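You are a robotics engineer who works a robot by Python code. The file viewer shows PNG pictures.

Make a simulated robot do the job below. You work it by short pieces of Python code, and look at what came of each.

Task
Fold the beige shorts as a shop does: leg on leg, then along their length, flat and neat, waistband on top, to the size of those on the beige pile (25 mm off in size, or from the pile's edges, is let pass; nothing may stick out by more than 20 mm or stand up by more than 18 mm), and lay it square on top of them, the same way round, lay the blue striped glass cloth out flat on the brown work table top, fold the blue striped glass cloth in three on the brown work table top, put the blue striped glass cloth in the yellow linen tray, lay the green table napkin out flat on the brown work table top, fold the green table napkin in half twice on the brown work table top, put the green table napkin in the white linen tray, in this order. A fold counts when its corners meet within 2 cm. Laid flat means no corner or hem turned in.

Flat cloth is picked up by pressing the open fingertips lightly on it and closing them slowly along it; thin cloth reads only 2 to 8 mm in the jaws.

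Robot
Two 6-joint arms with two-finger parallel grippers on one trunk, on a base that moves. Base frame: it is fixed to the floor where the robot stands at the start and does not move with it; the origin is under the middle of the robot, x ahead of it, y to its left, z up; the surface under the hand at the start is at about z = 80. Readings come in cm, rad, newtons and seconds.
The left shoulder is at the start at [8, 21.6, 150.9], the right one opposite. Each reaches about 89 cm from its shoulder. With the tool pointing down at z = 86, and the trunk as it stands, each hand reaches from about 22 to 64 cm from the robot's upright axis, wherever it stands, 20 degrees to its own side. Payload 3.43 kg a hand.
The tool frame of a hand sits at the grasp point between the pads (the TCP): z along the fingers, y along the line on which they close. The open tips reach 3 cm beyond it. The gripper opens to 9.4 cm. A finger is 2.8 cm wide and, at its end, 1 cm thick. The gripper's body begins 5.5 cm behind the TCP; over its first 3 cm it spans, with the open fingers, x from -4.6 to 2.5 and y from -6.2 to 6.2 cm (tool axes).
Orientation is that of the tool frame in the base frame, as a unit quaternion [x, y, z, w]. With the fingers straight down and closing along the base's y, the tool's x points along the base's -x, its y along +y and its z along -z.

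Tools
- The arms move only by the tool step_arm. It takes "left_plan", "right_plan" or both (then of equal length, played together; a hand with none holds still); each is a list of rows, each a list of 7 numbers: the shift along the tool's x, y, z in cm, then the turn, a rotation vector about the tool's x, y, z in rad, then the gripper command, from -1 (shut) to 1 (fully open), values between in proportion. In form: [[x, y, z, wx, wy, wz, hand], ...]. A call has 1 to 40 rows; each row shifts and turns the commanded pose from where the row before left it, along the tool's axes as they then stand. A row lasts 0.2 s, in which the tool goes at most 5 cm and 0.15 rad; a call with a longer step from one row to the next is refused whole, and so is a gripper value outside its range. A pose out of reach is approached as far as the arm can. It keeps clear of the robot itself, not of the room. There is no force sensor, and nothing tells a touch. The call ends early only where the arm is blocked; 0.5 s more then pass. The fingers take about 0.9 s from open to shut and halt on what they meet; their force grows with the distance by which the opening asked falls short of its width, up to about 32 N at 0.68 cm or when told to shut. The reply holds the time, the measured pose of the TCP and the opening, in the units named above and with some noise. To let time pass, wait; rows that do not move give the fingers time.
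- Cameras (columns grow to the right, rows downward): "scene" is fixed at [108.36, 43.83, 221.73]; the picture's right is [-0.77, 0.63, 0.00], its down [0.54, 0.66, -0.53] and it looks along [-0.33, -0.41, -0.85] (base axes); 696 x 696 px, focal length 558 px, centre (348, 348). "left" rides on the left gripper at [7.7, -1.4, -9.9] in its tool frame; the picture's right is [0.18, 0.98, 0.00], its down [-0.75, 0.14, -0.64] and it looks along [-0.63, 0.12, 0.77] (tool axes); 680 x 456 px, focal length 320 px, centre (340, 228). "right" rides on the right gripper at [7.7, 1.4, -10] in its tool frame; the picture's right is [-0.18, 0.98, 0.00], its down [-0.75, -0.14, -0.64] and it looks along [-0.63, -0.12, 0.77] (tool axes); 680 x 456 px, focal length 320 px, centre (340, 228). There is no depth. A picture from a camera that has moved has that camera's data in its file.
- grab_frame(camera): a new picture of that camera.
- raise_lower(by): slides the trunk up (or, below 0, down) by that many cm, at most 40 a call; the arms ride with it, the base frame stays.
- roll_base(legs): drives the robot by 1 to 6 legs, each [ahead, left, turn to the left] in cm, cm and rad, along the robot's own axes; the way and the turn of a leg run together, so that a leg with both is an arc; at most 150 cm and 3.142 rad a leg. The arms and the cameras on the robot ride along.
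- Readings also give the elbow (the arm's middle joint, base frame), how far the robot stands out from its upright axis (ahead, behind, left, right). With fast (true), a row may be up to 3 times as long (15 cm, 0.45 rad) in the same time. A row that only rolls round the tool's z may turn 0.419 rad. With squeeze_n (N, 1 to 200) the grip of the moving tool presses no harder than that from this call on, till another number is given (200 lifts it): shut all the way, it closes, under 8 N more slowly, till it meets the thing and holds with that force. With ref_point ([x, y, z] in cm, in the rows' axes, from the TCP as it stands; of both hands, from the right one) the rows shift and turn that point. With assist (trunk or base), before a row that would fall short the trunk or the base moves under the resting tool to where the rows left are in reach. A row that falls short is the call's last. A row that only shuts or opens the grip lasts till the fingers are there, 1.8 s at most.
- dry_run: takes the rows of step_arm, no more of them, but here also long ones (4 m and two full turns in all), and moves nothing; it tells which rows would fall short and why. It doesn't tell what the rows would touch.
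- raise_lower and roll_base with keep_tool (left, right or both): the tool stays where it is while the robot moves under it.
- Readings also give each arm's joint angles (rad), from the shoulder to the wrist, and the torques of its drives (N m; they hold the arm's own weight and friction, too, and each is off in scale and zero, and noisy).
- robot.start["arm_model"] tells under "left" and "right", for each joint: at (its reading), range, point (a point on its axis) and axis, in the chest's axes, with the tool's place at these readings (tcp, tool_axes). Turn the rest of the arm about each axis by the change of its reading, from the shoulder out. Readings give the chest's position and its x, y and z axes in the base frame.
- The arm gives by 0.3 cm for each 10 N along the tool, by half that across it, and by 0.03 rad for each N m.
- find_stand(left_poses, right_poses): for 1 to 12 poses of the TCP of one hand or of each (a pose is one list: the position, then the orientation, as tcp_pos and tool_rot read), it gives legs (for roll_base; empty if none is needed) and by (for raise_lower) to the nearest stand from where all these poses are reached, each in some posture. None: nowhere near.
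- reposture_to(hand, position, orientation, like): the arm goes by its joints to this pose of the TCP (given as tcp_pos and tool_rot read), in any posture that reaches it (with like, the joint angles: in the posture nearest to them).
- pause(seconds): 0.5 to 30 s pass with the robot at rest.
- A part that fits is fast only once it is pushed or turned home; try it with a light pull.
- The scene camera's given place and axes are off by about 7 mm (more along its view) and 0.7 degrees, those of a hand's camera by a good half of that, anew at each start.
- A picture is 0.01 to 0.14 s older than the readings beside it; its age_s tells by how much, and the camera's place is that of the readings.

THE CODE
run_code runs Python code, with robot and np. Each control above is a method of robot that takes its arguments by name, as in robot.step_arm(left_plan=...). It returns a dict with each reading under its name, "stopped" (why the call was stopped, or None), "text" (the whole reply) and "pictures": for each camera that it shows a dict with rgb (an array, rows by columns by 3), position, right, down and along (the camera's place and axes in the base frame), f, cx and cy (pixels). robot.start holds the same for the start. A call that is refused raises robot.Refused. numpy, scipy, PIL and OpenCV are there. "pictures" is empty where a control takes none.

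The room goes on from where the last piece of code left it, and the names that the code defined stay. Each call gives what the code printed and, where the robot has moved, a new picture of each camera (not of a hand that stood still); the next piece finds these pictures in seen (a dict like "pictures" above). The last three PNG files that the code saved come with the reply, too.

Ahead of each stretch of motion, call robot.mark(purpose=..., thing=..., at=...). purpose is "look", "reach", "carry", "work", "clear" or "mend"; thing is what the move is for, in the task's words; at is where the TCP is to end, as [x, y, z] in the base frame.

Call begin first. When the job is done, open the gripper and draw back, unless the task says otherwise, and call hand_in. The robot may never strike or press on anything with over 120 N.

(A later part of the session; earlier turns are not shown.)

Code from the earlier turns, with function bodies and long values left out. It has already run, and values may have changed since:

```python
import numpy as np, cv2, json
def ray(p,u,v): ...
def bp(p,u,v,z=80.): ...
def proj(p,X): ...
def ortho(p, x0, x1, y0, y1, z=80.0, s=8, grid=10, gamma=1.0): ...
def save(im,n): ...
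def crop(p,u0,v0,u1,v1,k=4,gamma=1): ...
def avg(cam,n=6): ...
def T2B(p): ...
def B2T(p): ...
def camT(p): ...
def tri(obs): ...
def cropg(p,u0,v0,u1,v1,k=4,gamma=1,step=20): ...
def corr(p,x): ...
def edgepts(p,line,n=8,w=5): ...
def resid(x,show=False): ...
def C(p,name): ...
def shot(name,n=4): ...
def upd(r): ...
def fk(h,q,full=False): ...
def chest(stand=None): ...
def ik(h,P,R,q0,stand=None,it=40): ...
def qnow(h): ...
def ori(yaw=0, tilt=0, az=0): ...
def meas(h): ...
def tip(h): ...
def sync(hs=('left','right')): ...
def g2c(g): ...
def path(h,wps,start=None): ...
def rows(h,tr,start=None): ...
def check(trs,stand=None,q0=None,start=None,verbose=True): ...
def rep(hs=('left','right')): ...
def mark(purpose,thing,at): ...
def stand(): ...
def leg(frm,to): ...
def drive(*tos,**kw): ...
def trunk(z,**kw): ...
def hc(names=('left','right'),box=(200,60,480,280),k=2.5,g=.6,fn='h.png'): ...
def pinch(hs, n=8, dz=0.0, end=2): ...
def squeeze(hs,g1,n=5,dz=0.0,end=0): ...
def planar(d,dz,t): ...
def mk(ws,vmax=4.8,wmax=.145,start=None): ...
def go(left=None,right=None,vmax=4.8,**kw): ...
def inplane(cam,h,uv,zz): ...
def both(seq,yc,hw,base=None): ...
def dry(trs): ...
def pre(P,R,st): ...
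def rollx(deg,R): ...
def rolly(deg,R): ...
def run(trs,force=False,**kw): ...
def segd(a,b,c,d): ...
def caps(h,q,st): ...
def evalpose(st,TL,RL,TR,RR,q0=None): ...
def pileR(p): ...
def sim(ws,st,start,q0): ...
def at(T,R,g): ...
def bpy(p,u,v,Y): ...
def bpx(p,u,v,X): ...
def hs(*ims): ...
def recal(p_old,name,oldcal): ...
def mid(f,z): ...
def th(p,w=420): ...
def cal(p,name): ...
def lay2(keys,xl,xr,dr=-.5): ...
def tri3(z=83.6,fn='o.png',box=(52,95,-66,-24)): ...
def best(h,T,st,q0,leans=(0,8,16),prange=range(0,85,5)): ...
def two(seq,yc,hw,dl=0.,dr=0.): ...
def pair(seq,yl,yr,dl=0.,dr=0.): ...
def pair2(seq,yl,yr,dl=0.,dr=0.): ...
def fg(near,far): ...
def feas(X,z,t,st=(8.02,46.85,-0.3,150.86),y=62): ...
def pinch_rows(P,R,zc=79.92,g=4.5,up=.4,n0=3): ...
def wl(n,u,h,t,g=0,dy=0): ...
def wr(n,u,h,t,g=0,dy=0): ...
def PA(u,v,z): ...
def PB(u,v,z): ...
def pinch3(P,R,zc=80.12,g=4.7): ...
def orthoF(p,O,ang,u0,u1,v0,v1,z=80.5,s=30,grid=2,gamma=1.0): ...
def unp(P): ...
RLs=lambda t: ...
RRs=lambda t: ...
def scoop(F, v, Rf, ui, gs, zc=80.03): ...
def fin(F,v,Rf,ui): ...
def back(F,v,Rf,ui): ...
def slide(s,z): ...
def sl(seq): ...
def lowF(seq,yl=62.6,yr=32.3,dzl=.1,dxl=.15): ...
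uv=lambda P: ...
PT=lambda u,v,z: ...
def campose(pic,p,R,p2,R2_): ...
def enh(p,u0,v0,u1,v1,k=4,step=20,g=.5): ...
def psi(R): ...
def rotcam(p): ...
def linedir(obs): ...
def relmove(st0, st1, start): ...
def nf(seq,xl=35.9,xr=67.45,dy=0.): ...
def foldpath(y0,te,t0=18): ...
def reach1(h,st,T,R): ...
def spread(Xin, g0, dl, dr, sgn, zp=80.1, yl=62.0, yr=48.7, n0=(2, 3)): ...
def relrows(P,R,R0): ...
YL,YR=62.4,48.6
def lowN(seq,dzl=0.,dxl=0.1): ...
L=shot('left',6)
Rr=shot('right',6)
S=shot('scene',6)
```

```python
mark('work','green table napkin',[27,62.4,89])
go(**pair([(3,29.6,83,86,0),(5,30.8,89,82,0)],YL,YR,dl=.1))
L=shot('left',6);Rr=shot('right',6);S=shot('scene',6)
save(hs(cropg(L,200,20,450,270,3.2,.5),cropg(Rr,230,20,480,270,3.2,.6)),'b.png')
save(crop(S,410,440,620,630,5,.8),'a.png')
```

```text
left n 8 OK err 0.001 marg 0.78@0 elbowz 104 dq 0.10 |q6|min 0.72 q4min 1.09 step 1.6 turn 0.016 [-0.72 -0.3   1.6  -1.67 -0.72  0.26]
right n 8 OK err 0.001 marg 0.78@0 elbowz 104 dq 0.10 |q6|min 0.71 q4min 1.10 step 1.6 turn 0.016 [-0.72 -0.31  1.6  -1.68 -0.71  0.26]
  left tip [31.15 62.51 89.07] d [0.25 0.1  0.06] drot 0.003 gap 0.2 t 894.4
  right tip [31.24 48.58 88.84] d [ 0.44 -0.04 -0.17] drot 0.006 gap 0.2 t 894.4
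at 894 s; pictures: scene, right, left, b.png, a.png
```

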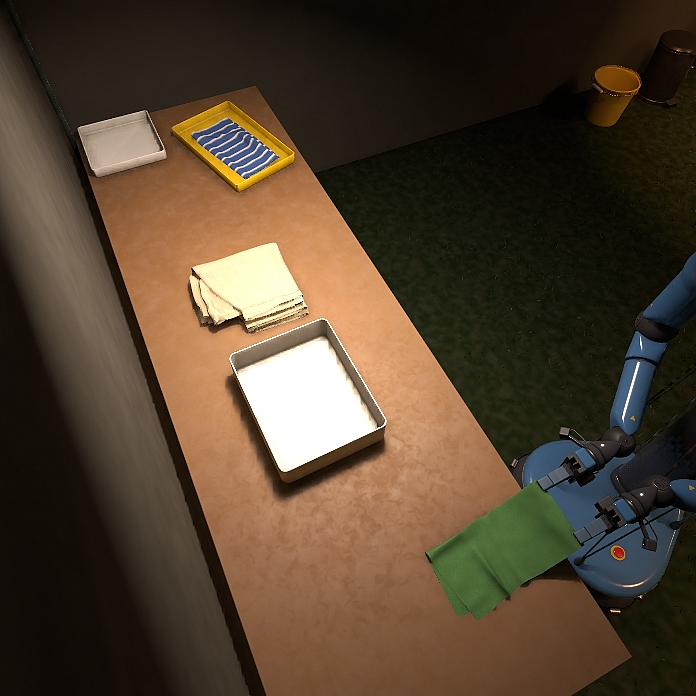

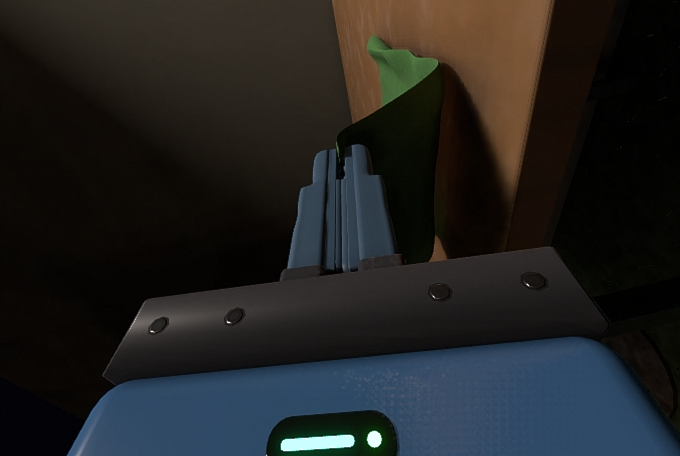

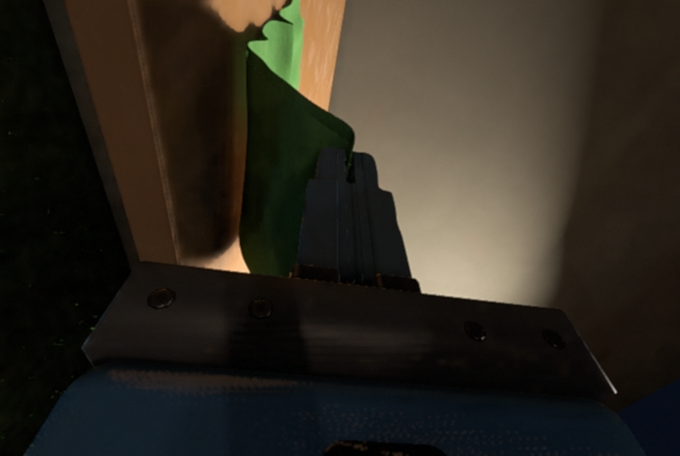

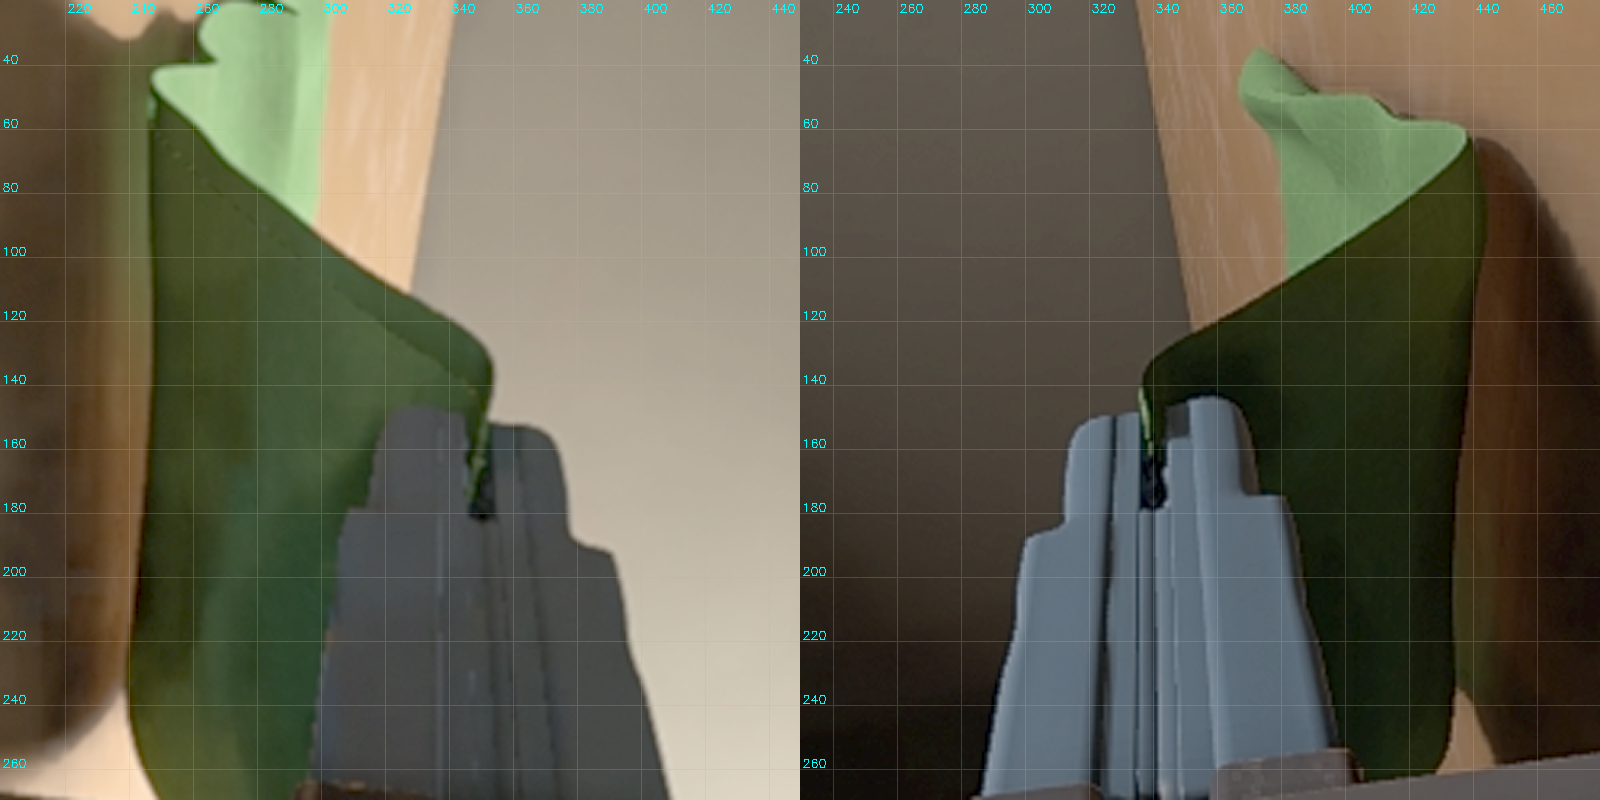

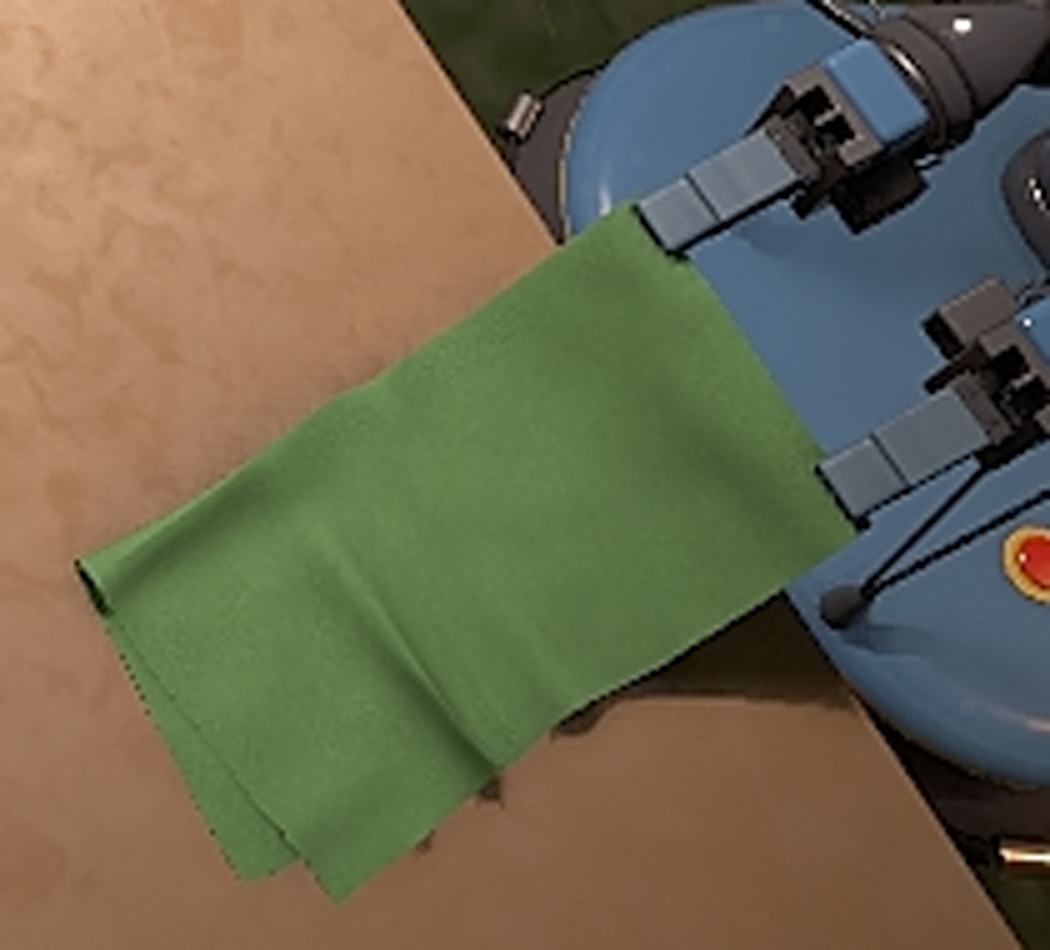

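```python
go(**pair([(6,31,101,80,0),(5,29.3,111,80,0),(4,27.6,114.3,80,0),(4,27.3,110.5,80,0)],YL,YR,dl=.15))
upd(robot.pause(seconds=1.0))
L=shot('left',3);Rr=shot('right',3);S=shot('scene',6)
save(hs(cropg(L,0,0,450,456,1.8,.5),cropg(Rr,230,0,680,456,1.8,.6)),'b.png')
save(crop(S,470,420,670,620,5,.8),'a.png')
```

```text
left n 19 OK err 0.001 marg 0.10@14 elbowz 105 dq 0.14 |q6|min 0.71 q4min 1.63 step 2.6 turn 0.007 [-0.83 -0.4   2.38 -1.04 -1.   -0.63]
right n 19 OK err 0.001 marg 0.09@14 elbowz 105 dq 0.14 |q6|min 0.71 q4min 1.63 step 2.6 turn 0.007 [-0.83 -0.41  2.38 -1.05 -1.   -0.63]
  left tip [ 27.64  62.45 110.33] d [ 0.19  0.06 -0.17] drot 0.008 gap 0.2 t 898.5
  right tip [ 27.55  48.65 110.39] d [ 0.25  0.05 -0.11] drot 0.002 gap 0.2 t 898.5
at 900 s; pictures: scene, right, left, b.png, a.png
```

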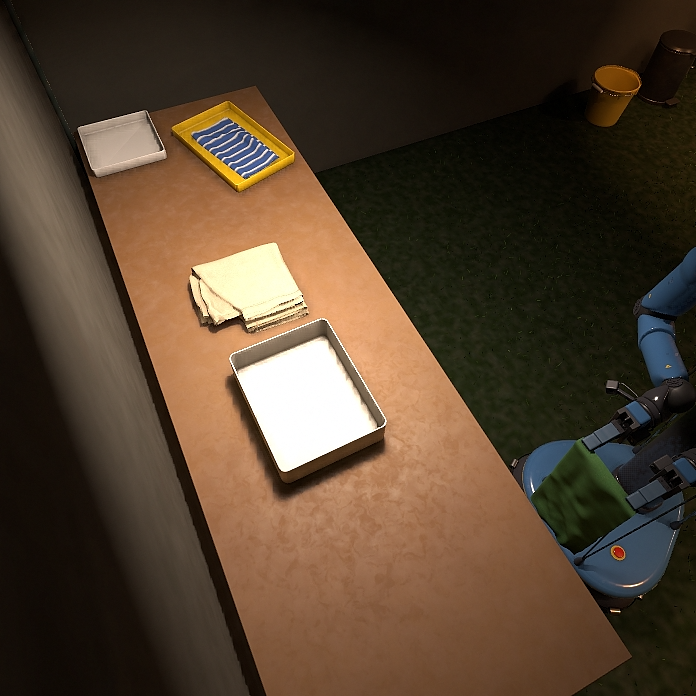

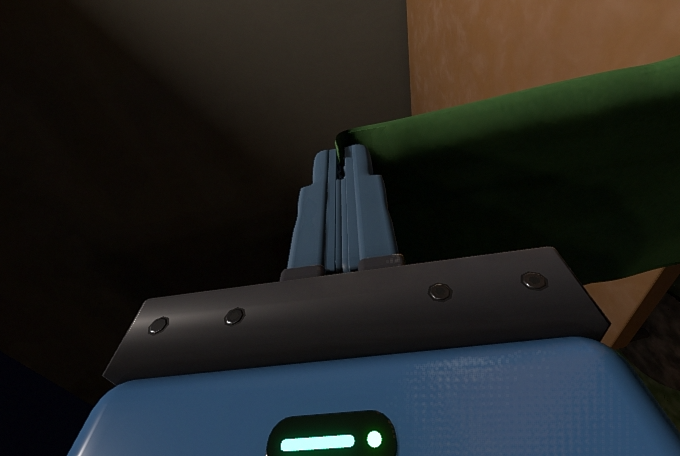

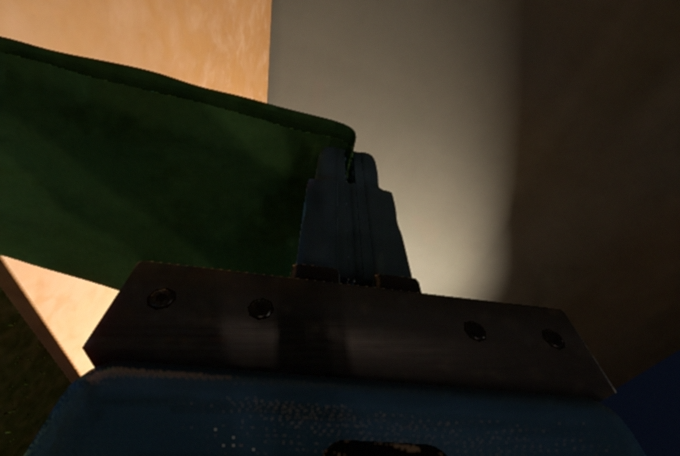

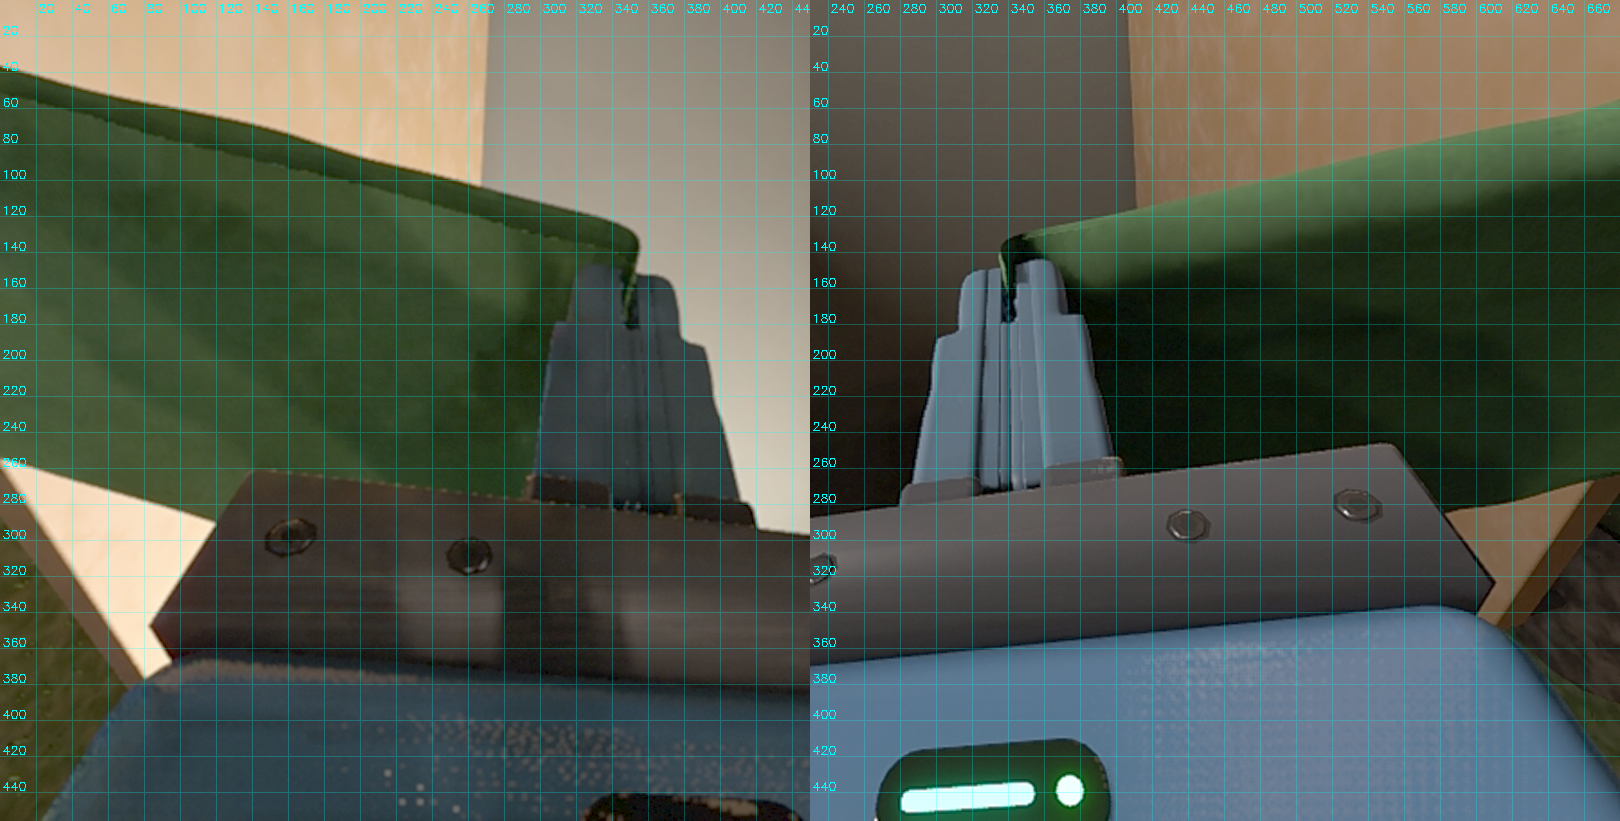

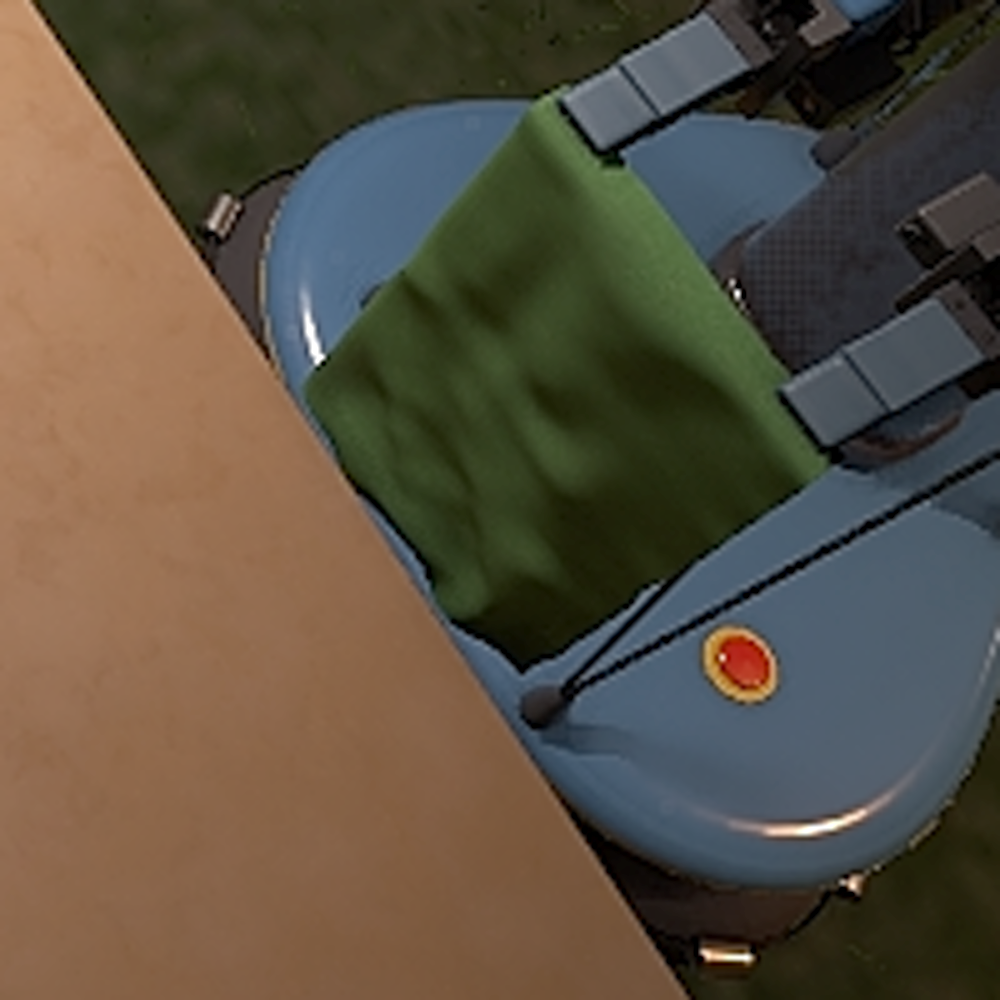

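```python
mark('work','green table napkin',[50.5,62.4,103])
go(**pair([(4,29.5,103.5,78,0),(6,41,101,68,0),(7,53,101.3,55,0)],YL,YR,dl=.15))
L=shot('left',3);Rr=shot('right',3);S=shot('scene',6)
save(hs(cropg(L,0,0,450,456,1.8,.5),cropg(Rr,230,0,680,456,1.8,.6)),'b.png')
save(ortho(S,22,62,36,76,80.3,20,5,.8),'a.png');print(S['position'])
```

```text
left n 17 OK err 0.000 marg 0.21@0 elbowz 104 dq 0.09 |q6|min 0.81 q4min 1.63 step 2.4 turn 0.038 [-0.33  0.31  1.63 -0.31 -1.03 -1.21]
right n 17 OK err 0.000 marg 0.21@0 elbowz 104 dq 0.09 |q6|min 0.80 q4min 1.64 step 2.4 turn 0.038 [-0.33  0.3   1.64 -0.31 -1.03 -1.21]
  left tip [ 53.39  62.48 101.36] d [0.24 0.09 0.06] drot 0.005 gap 0.2 t 903.5
  right tip [ 53.39  48.67 101.21] d [ 0.39  0.07 -0.09] drot 0.002 gap 0.2 t 903.5
[ 95.10429381  66.92944323 220.1937565 ]
at 904 s; pictures: scene, right, left, b.png, a.png
```

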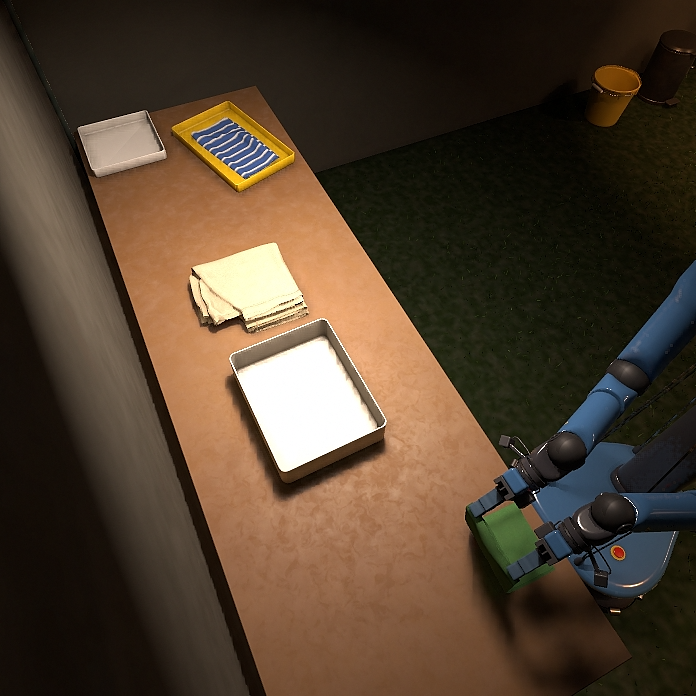

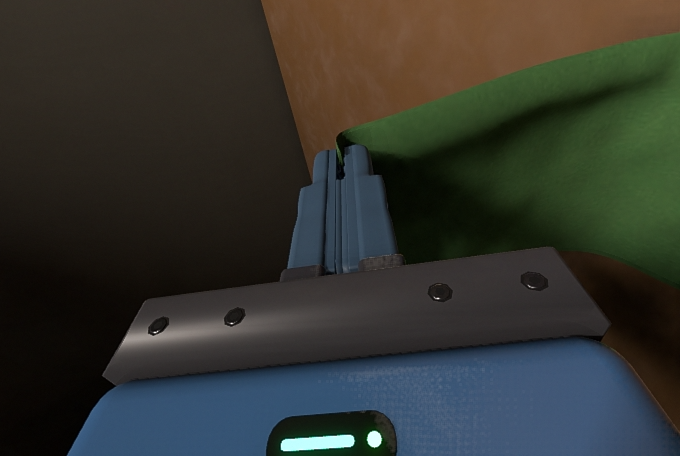

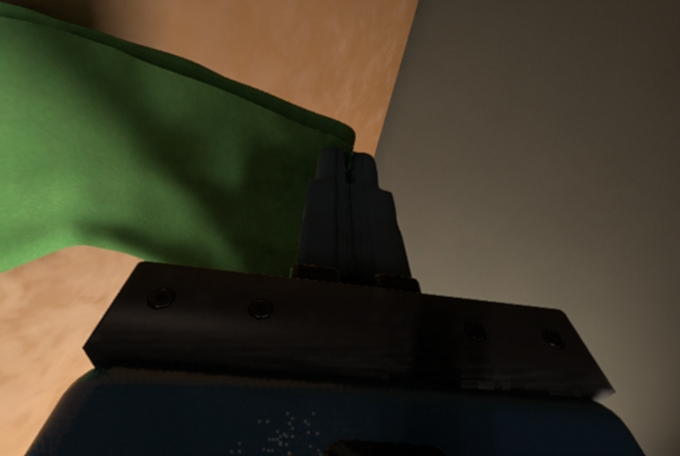

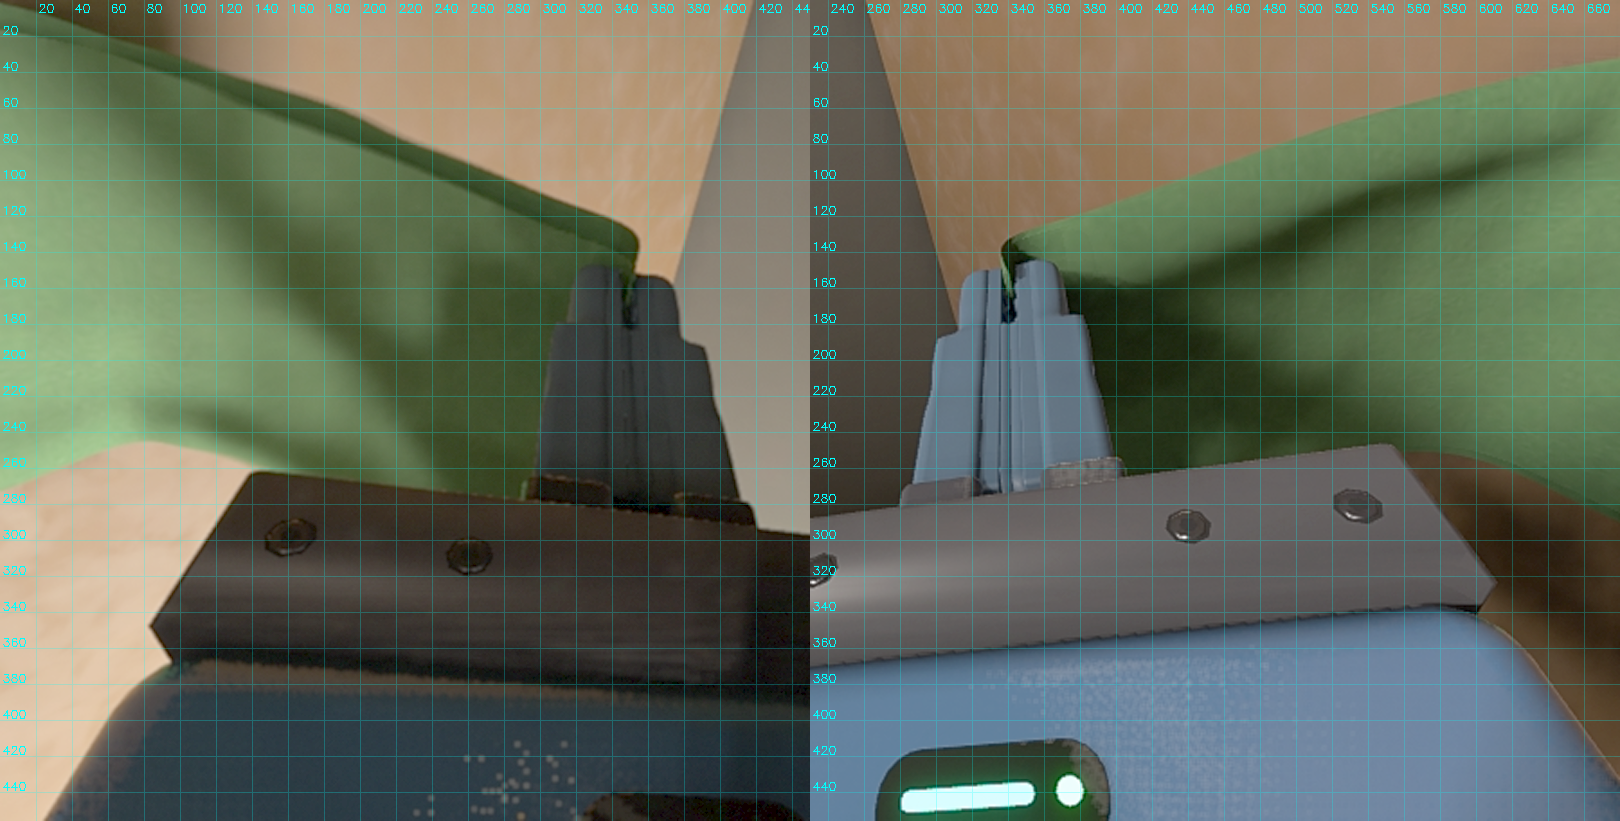

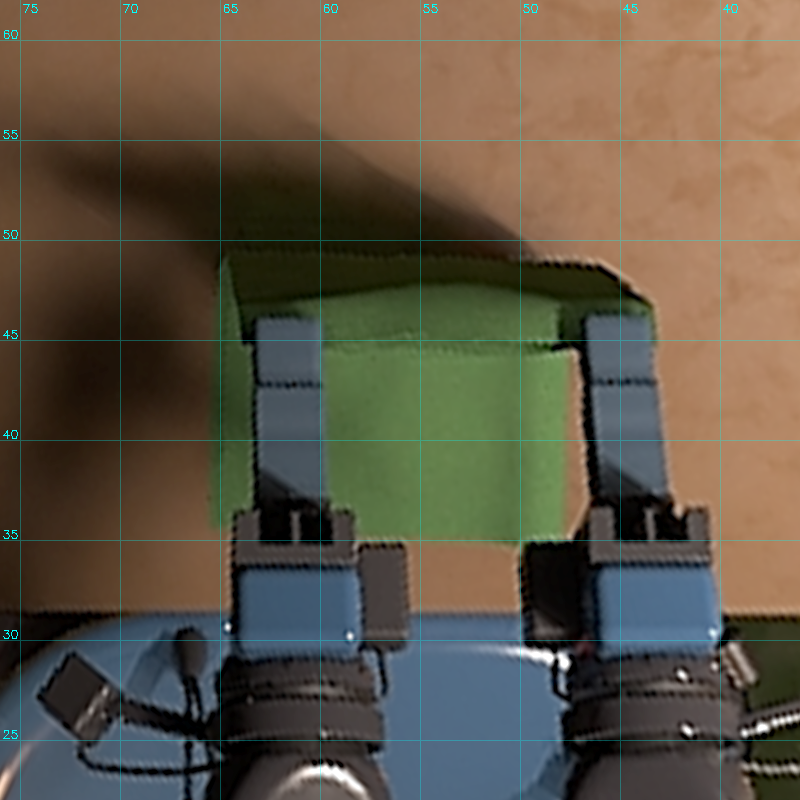

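```python
S=shot('scene',16)
save(ortho(S,30,52,44,70,80.25,40,1,.7),'a.png')
```

```text
at 904 s; pictures: a.png
```

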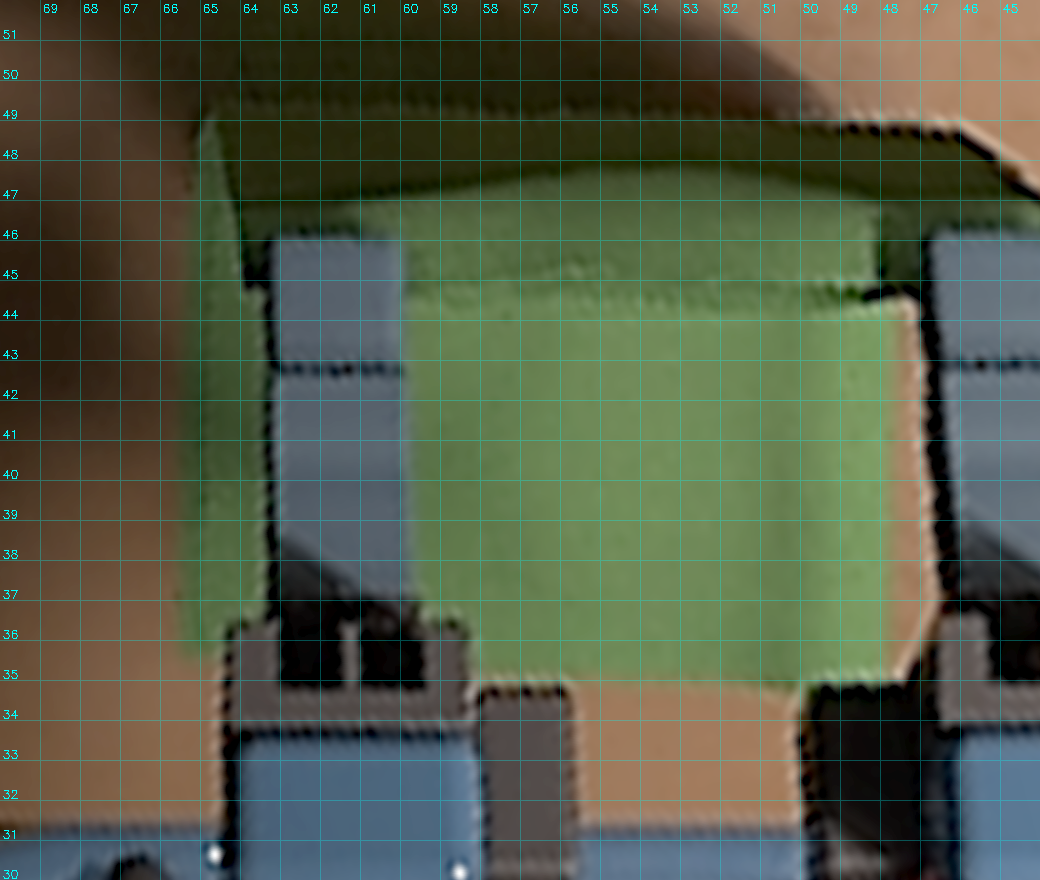

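```python
def pairY(seq,dl=.15):
    return dict(left=[(n,[X+dl,YL+dy,z],ori(-90,t,0),g) for n,X,dy,z,t,g in seq],right=[(n,[X,YR+dy,z],ori(90,t,0),g) for n,X,dy,z,t,g in seq])
mark('work','green table napkin',[34.5,63.3,84])
go(**pairY([(4,53.6,.1,96.6,50,0),(3,50.6,.3,95,48,0),(4,45.3,.6,92.1,46,0),(4,40.6,.85,86.8,45,0)]))
L=shot('left',4);Rr=shot('right',4);S=shot('scene',6)
save(hs(ortho(L,31,56,56,70,80.3,32,1,.55),ortho(Rr,31,56,43,57,80.3,32,1,.7)),'b.png')
save(ortho(S,26,62,40,72,80.3,22,5,.8),'a.png')
```

```text
left n 15 OK err 0.001 marg 0.89@11 elbowz 104 dq 0.05 |q6|min 0.95 q4min 1.49 step 2.3 turn 0.025 [-0.4   0.01  1.66 -0.34 -0.95 -1.08]
right n 15 OK err 0.001 marg 0.90@11 elbowz 104 dq 0.05 |q6|min 0.97 q4min 1.50 step 2.3 turn 0.025 [-0.44  0.02  1.64 -0.37 -0.97 -1.03]
  left tip [40.91 63.17 86.84] d [ 0.16 -0.08  0.04] drot 0.001 gap 0.2 t 907.8
  right tip [40.85 49.54 86.82] d [0.25 0.09 0.03] drot 0.002 gap 0.2 t 907.8
at 908 s; pictures: scene, right, left, b.png, a.png
```

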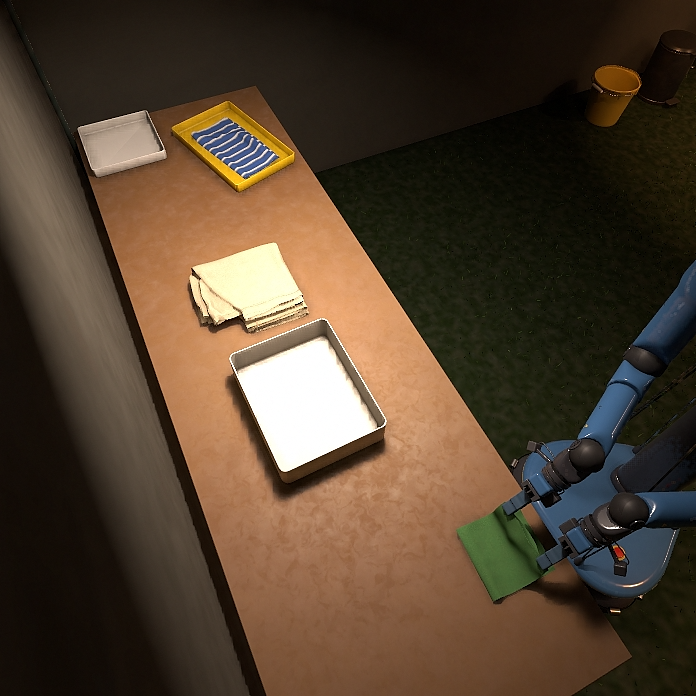

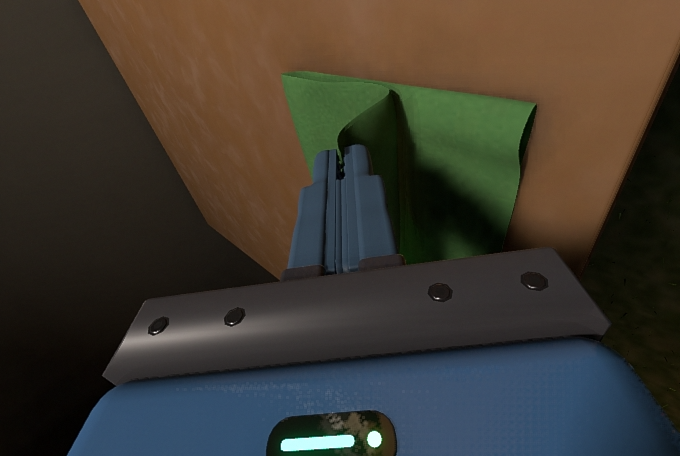

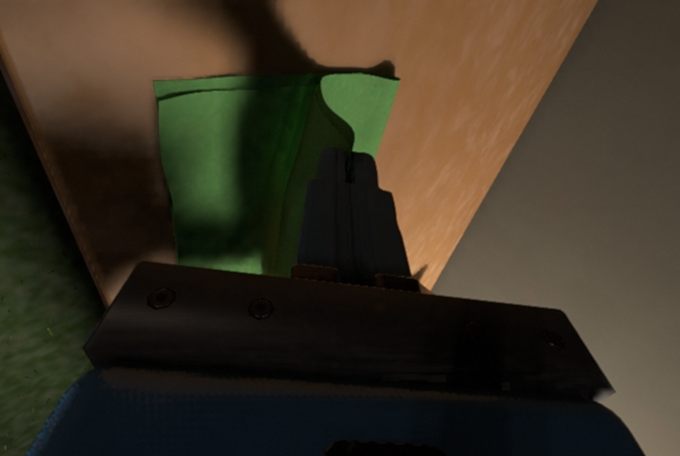

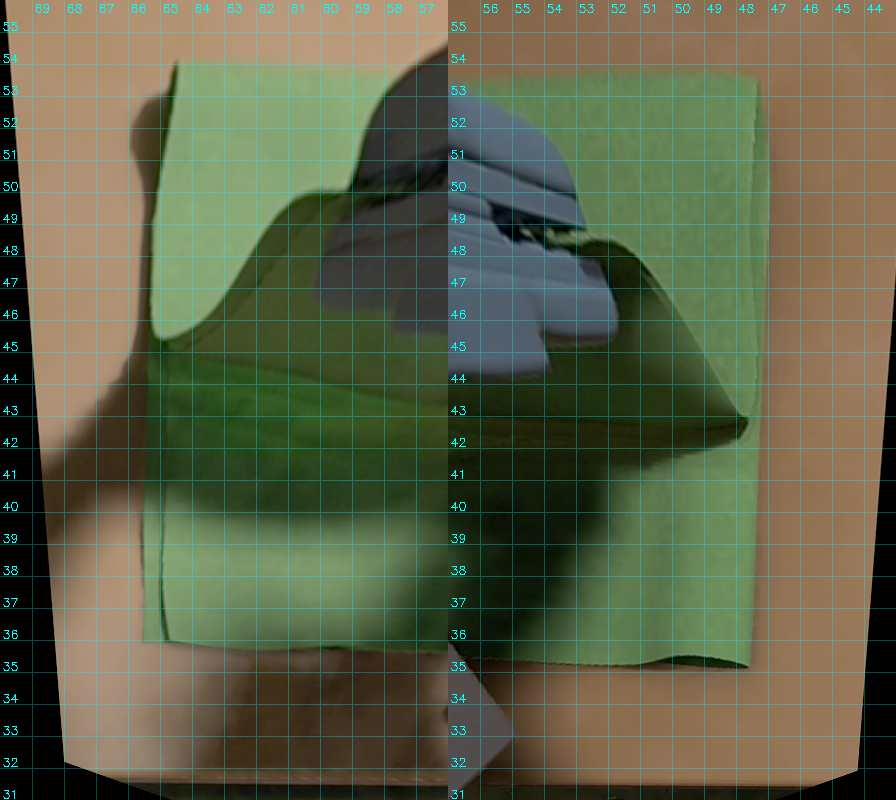

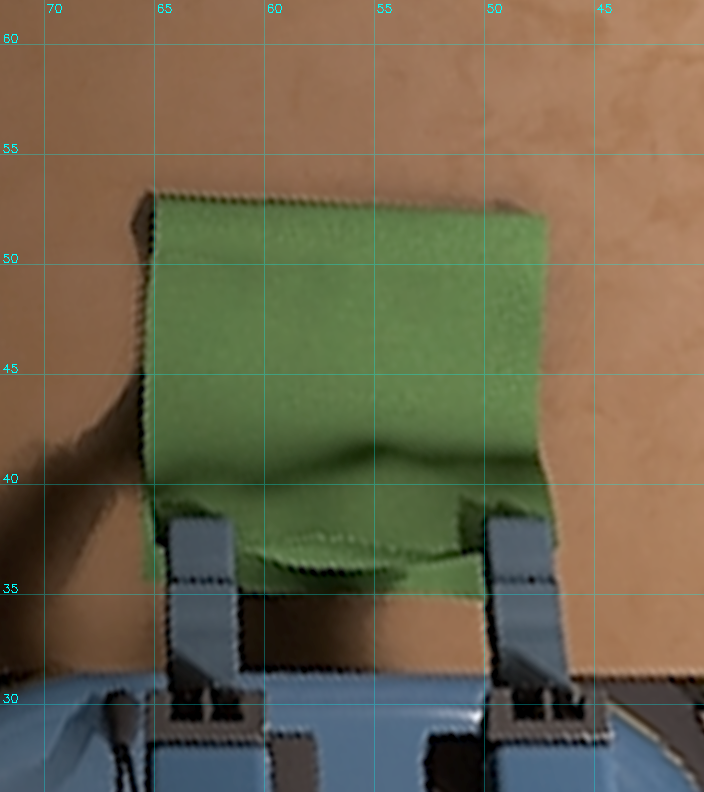

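```python
def lr(seq,yaw=-3):
    return dict(left=[(n,[37.15+dX,63.42,z],ori(-90+yaw,t,yaw),g) for n,dX,z,t,g in seq],right=[(n,[36.25+dX,49.55,z],ori(90+yaw,t,yaw),g) for n,dX,z,t,g in seq])
go(**lr([(3,1.3,83.6,48,0),(4,0,81.75,52,0)]))
L=shot('left',4);Rr=shot('right',4);S=shot('scene',8)
save(hs(cropg(L,240,60,440,240,4,.55),cropg(Rr,250,60,450,240,4,.7)),'b.png')
save(ortho(S,28,58,42,70,80.5,28,2,.8),'a.png')
```

```text
left n 7 OK err 0.001 marg 0.91@0 elbowz 104 dq 0.07 |q6|min 0.64 q4min 1.57 step 1.8 turn 0.028 [-0.43 -0.12  1.57 -0.51 -0.64 -0.91]
right n 7 OK err 0.001 marg 0.93@0 elbowz 104 dq 0.09 |q6|min 0.77 q4min 1.54 step 2.0 turn 0.028 [-0.55 -0.09  1.54 -0.7  -0.77 -0.63]
  left tip [37.28 63.41 81.68] d [ 0.13  0.   -0.08] drot 0.004 gap 0.2 t 909.5
  right tip [36.42 49.46 81.67] d [ 0.18 -0.1  -0.08] drot 0.004 gap 0.2 t 909.5
at 910 s; pictures: scene, right, left, b.png, a.png
```

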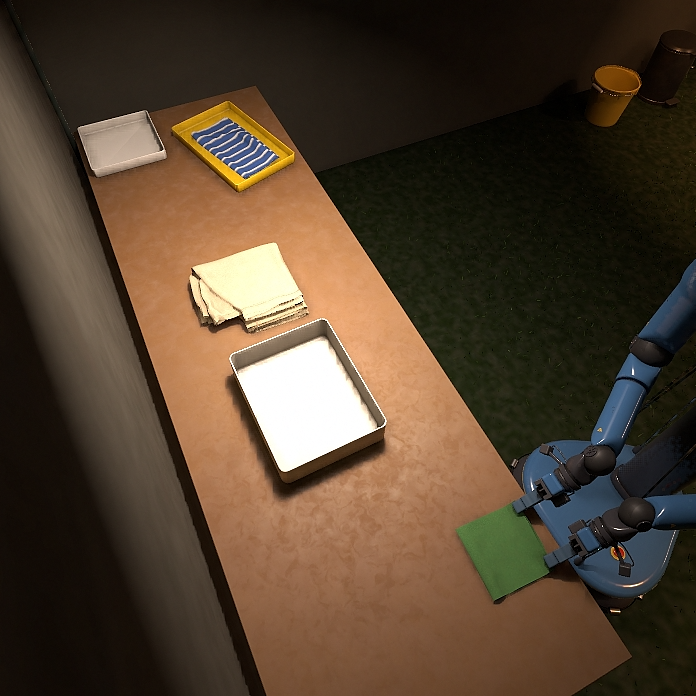

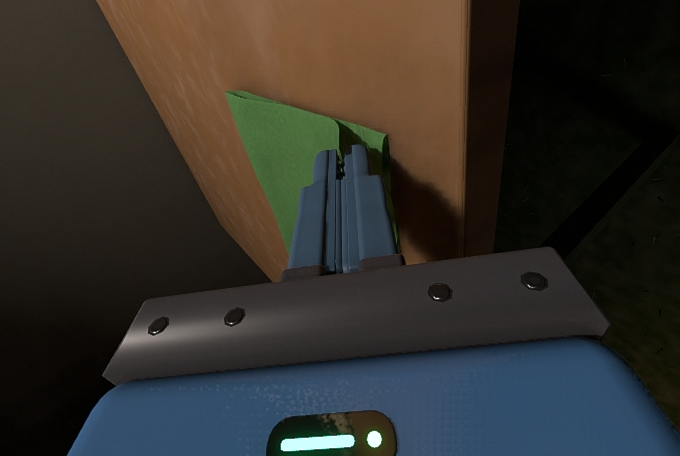

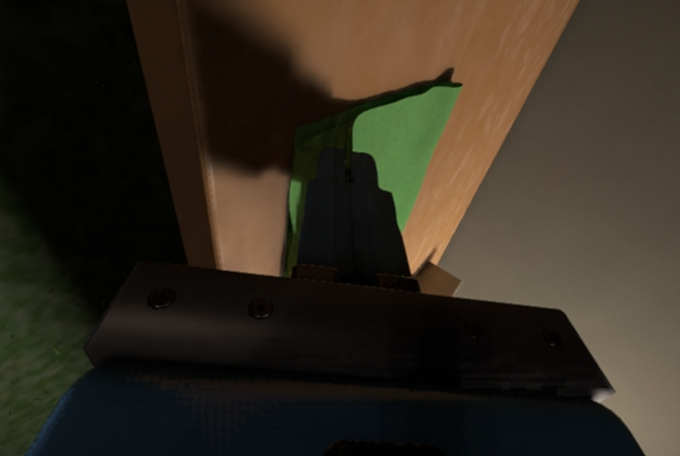

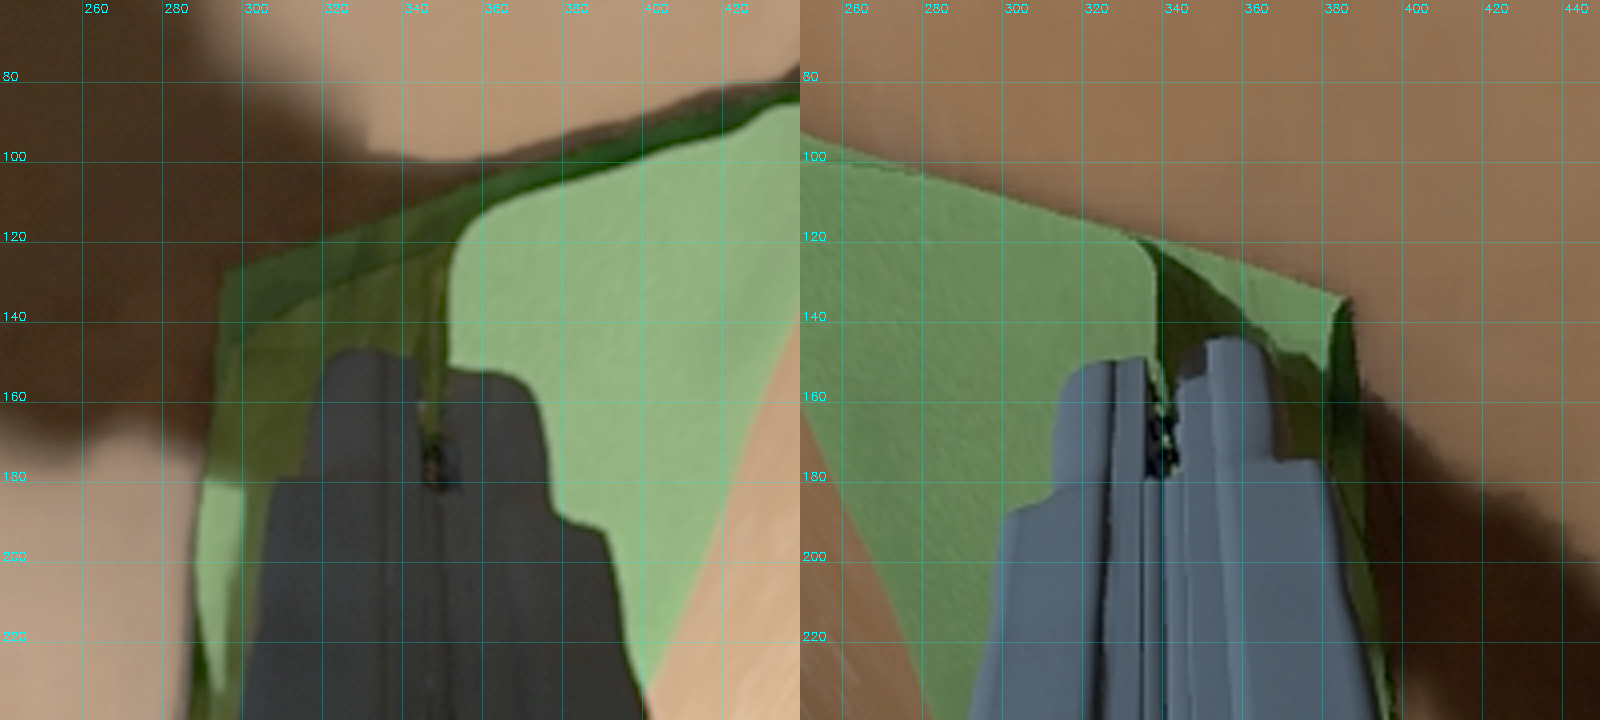

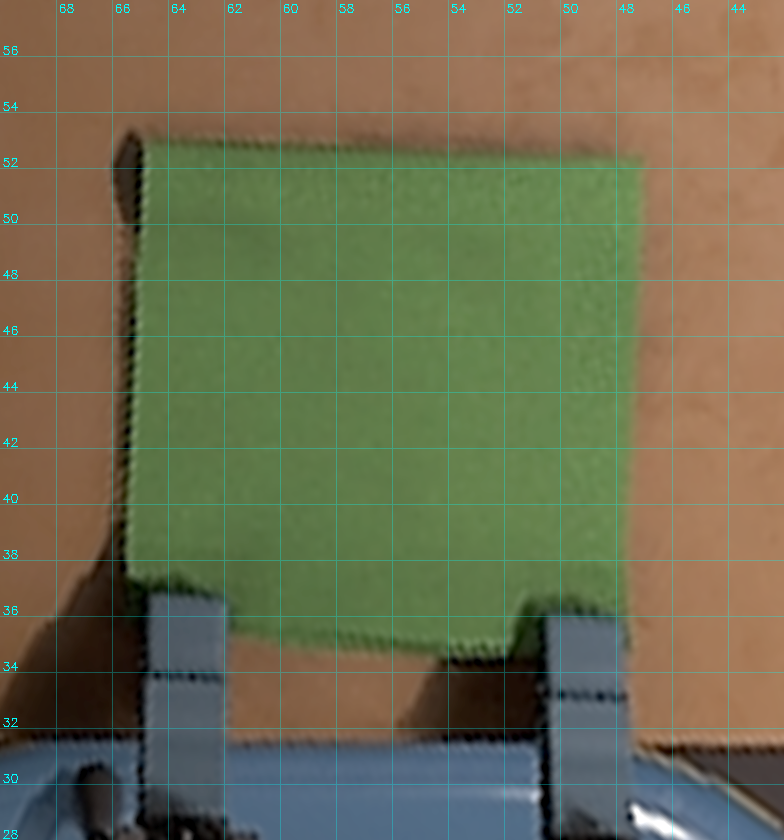

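```python
L=shot('left',10);Rr=shot('right',8)
P=[bpy(L,u,v,65.45) for u,v in((400,99),(375,106),(360,114),(353,123),(351.5,140),(350.5,155),(348,169))]
print([p[[0,2]].round(2).tolist() for p in P]);s=sum(np.linalg.norm(a-b) for a,b in zip(P[:-1],P[1:]));print('T lands',P[0][0]-s)
print('lower',bp(L,295,128,80.15).round(2),bp(L,298,143,80.5).round(2))
P=[bpy(Rr,u,v,47.7) for u,v in((290,105),(320,114),(334,120),(338,130),(338,148),(341,164))]
print([p[[0,2]].round(2).tolist() for p in P]);s=sum(np.linalg.norm(a-b) for a,b in zip(P[:-1],P[1:]));print('fold side lands',P[0][0]-s,'lower',bp(Rr,386,134,80.5).round(2))
save(hs(cropg(L,320,130,380,200,12,.45,10),cropg(Rr,310,130,370,200,12,.6,10)),'a.png')
```

```text
[[43.81, 80.71], [41.56, 80.47], [39.98, 80.62], [38.84, 81.03], [37.43, 81.99], [36.38, 82.72], [35.48, 83.28]]
T lands 34.706893583178
lower [35.91 65.64 80.15] [35.77 65.17 80.5 ]
[[44.6, 79.23], [40.77, 79.45], [39.09, 79.7], [37.75, 80.46], [36.09, 81.73], [34.77, 82.59]]
fold side lands 33.856857225573044 lower [34.32 47.26 80.5 ]
at 910 s; pictures: a.png
```

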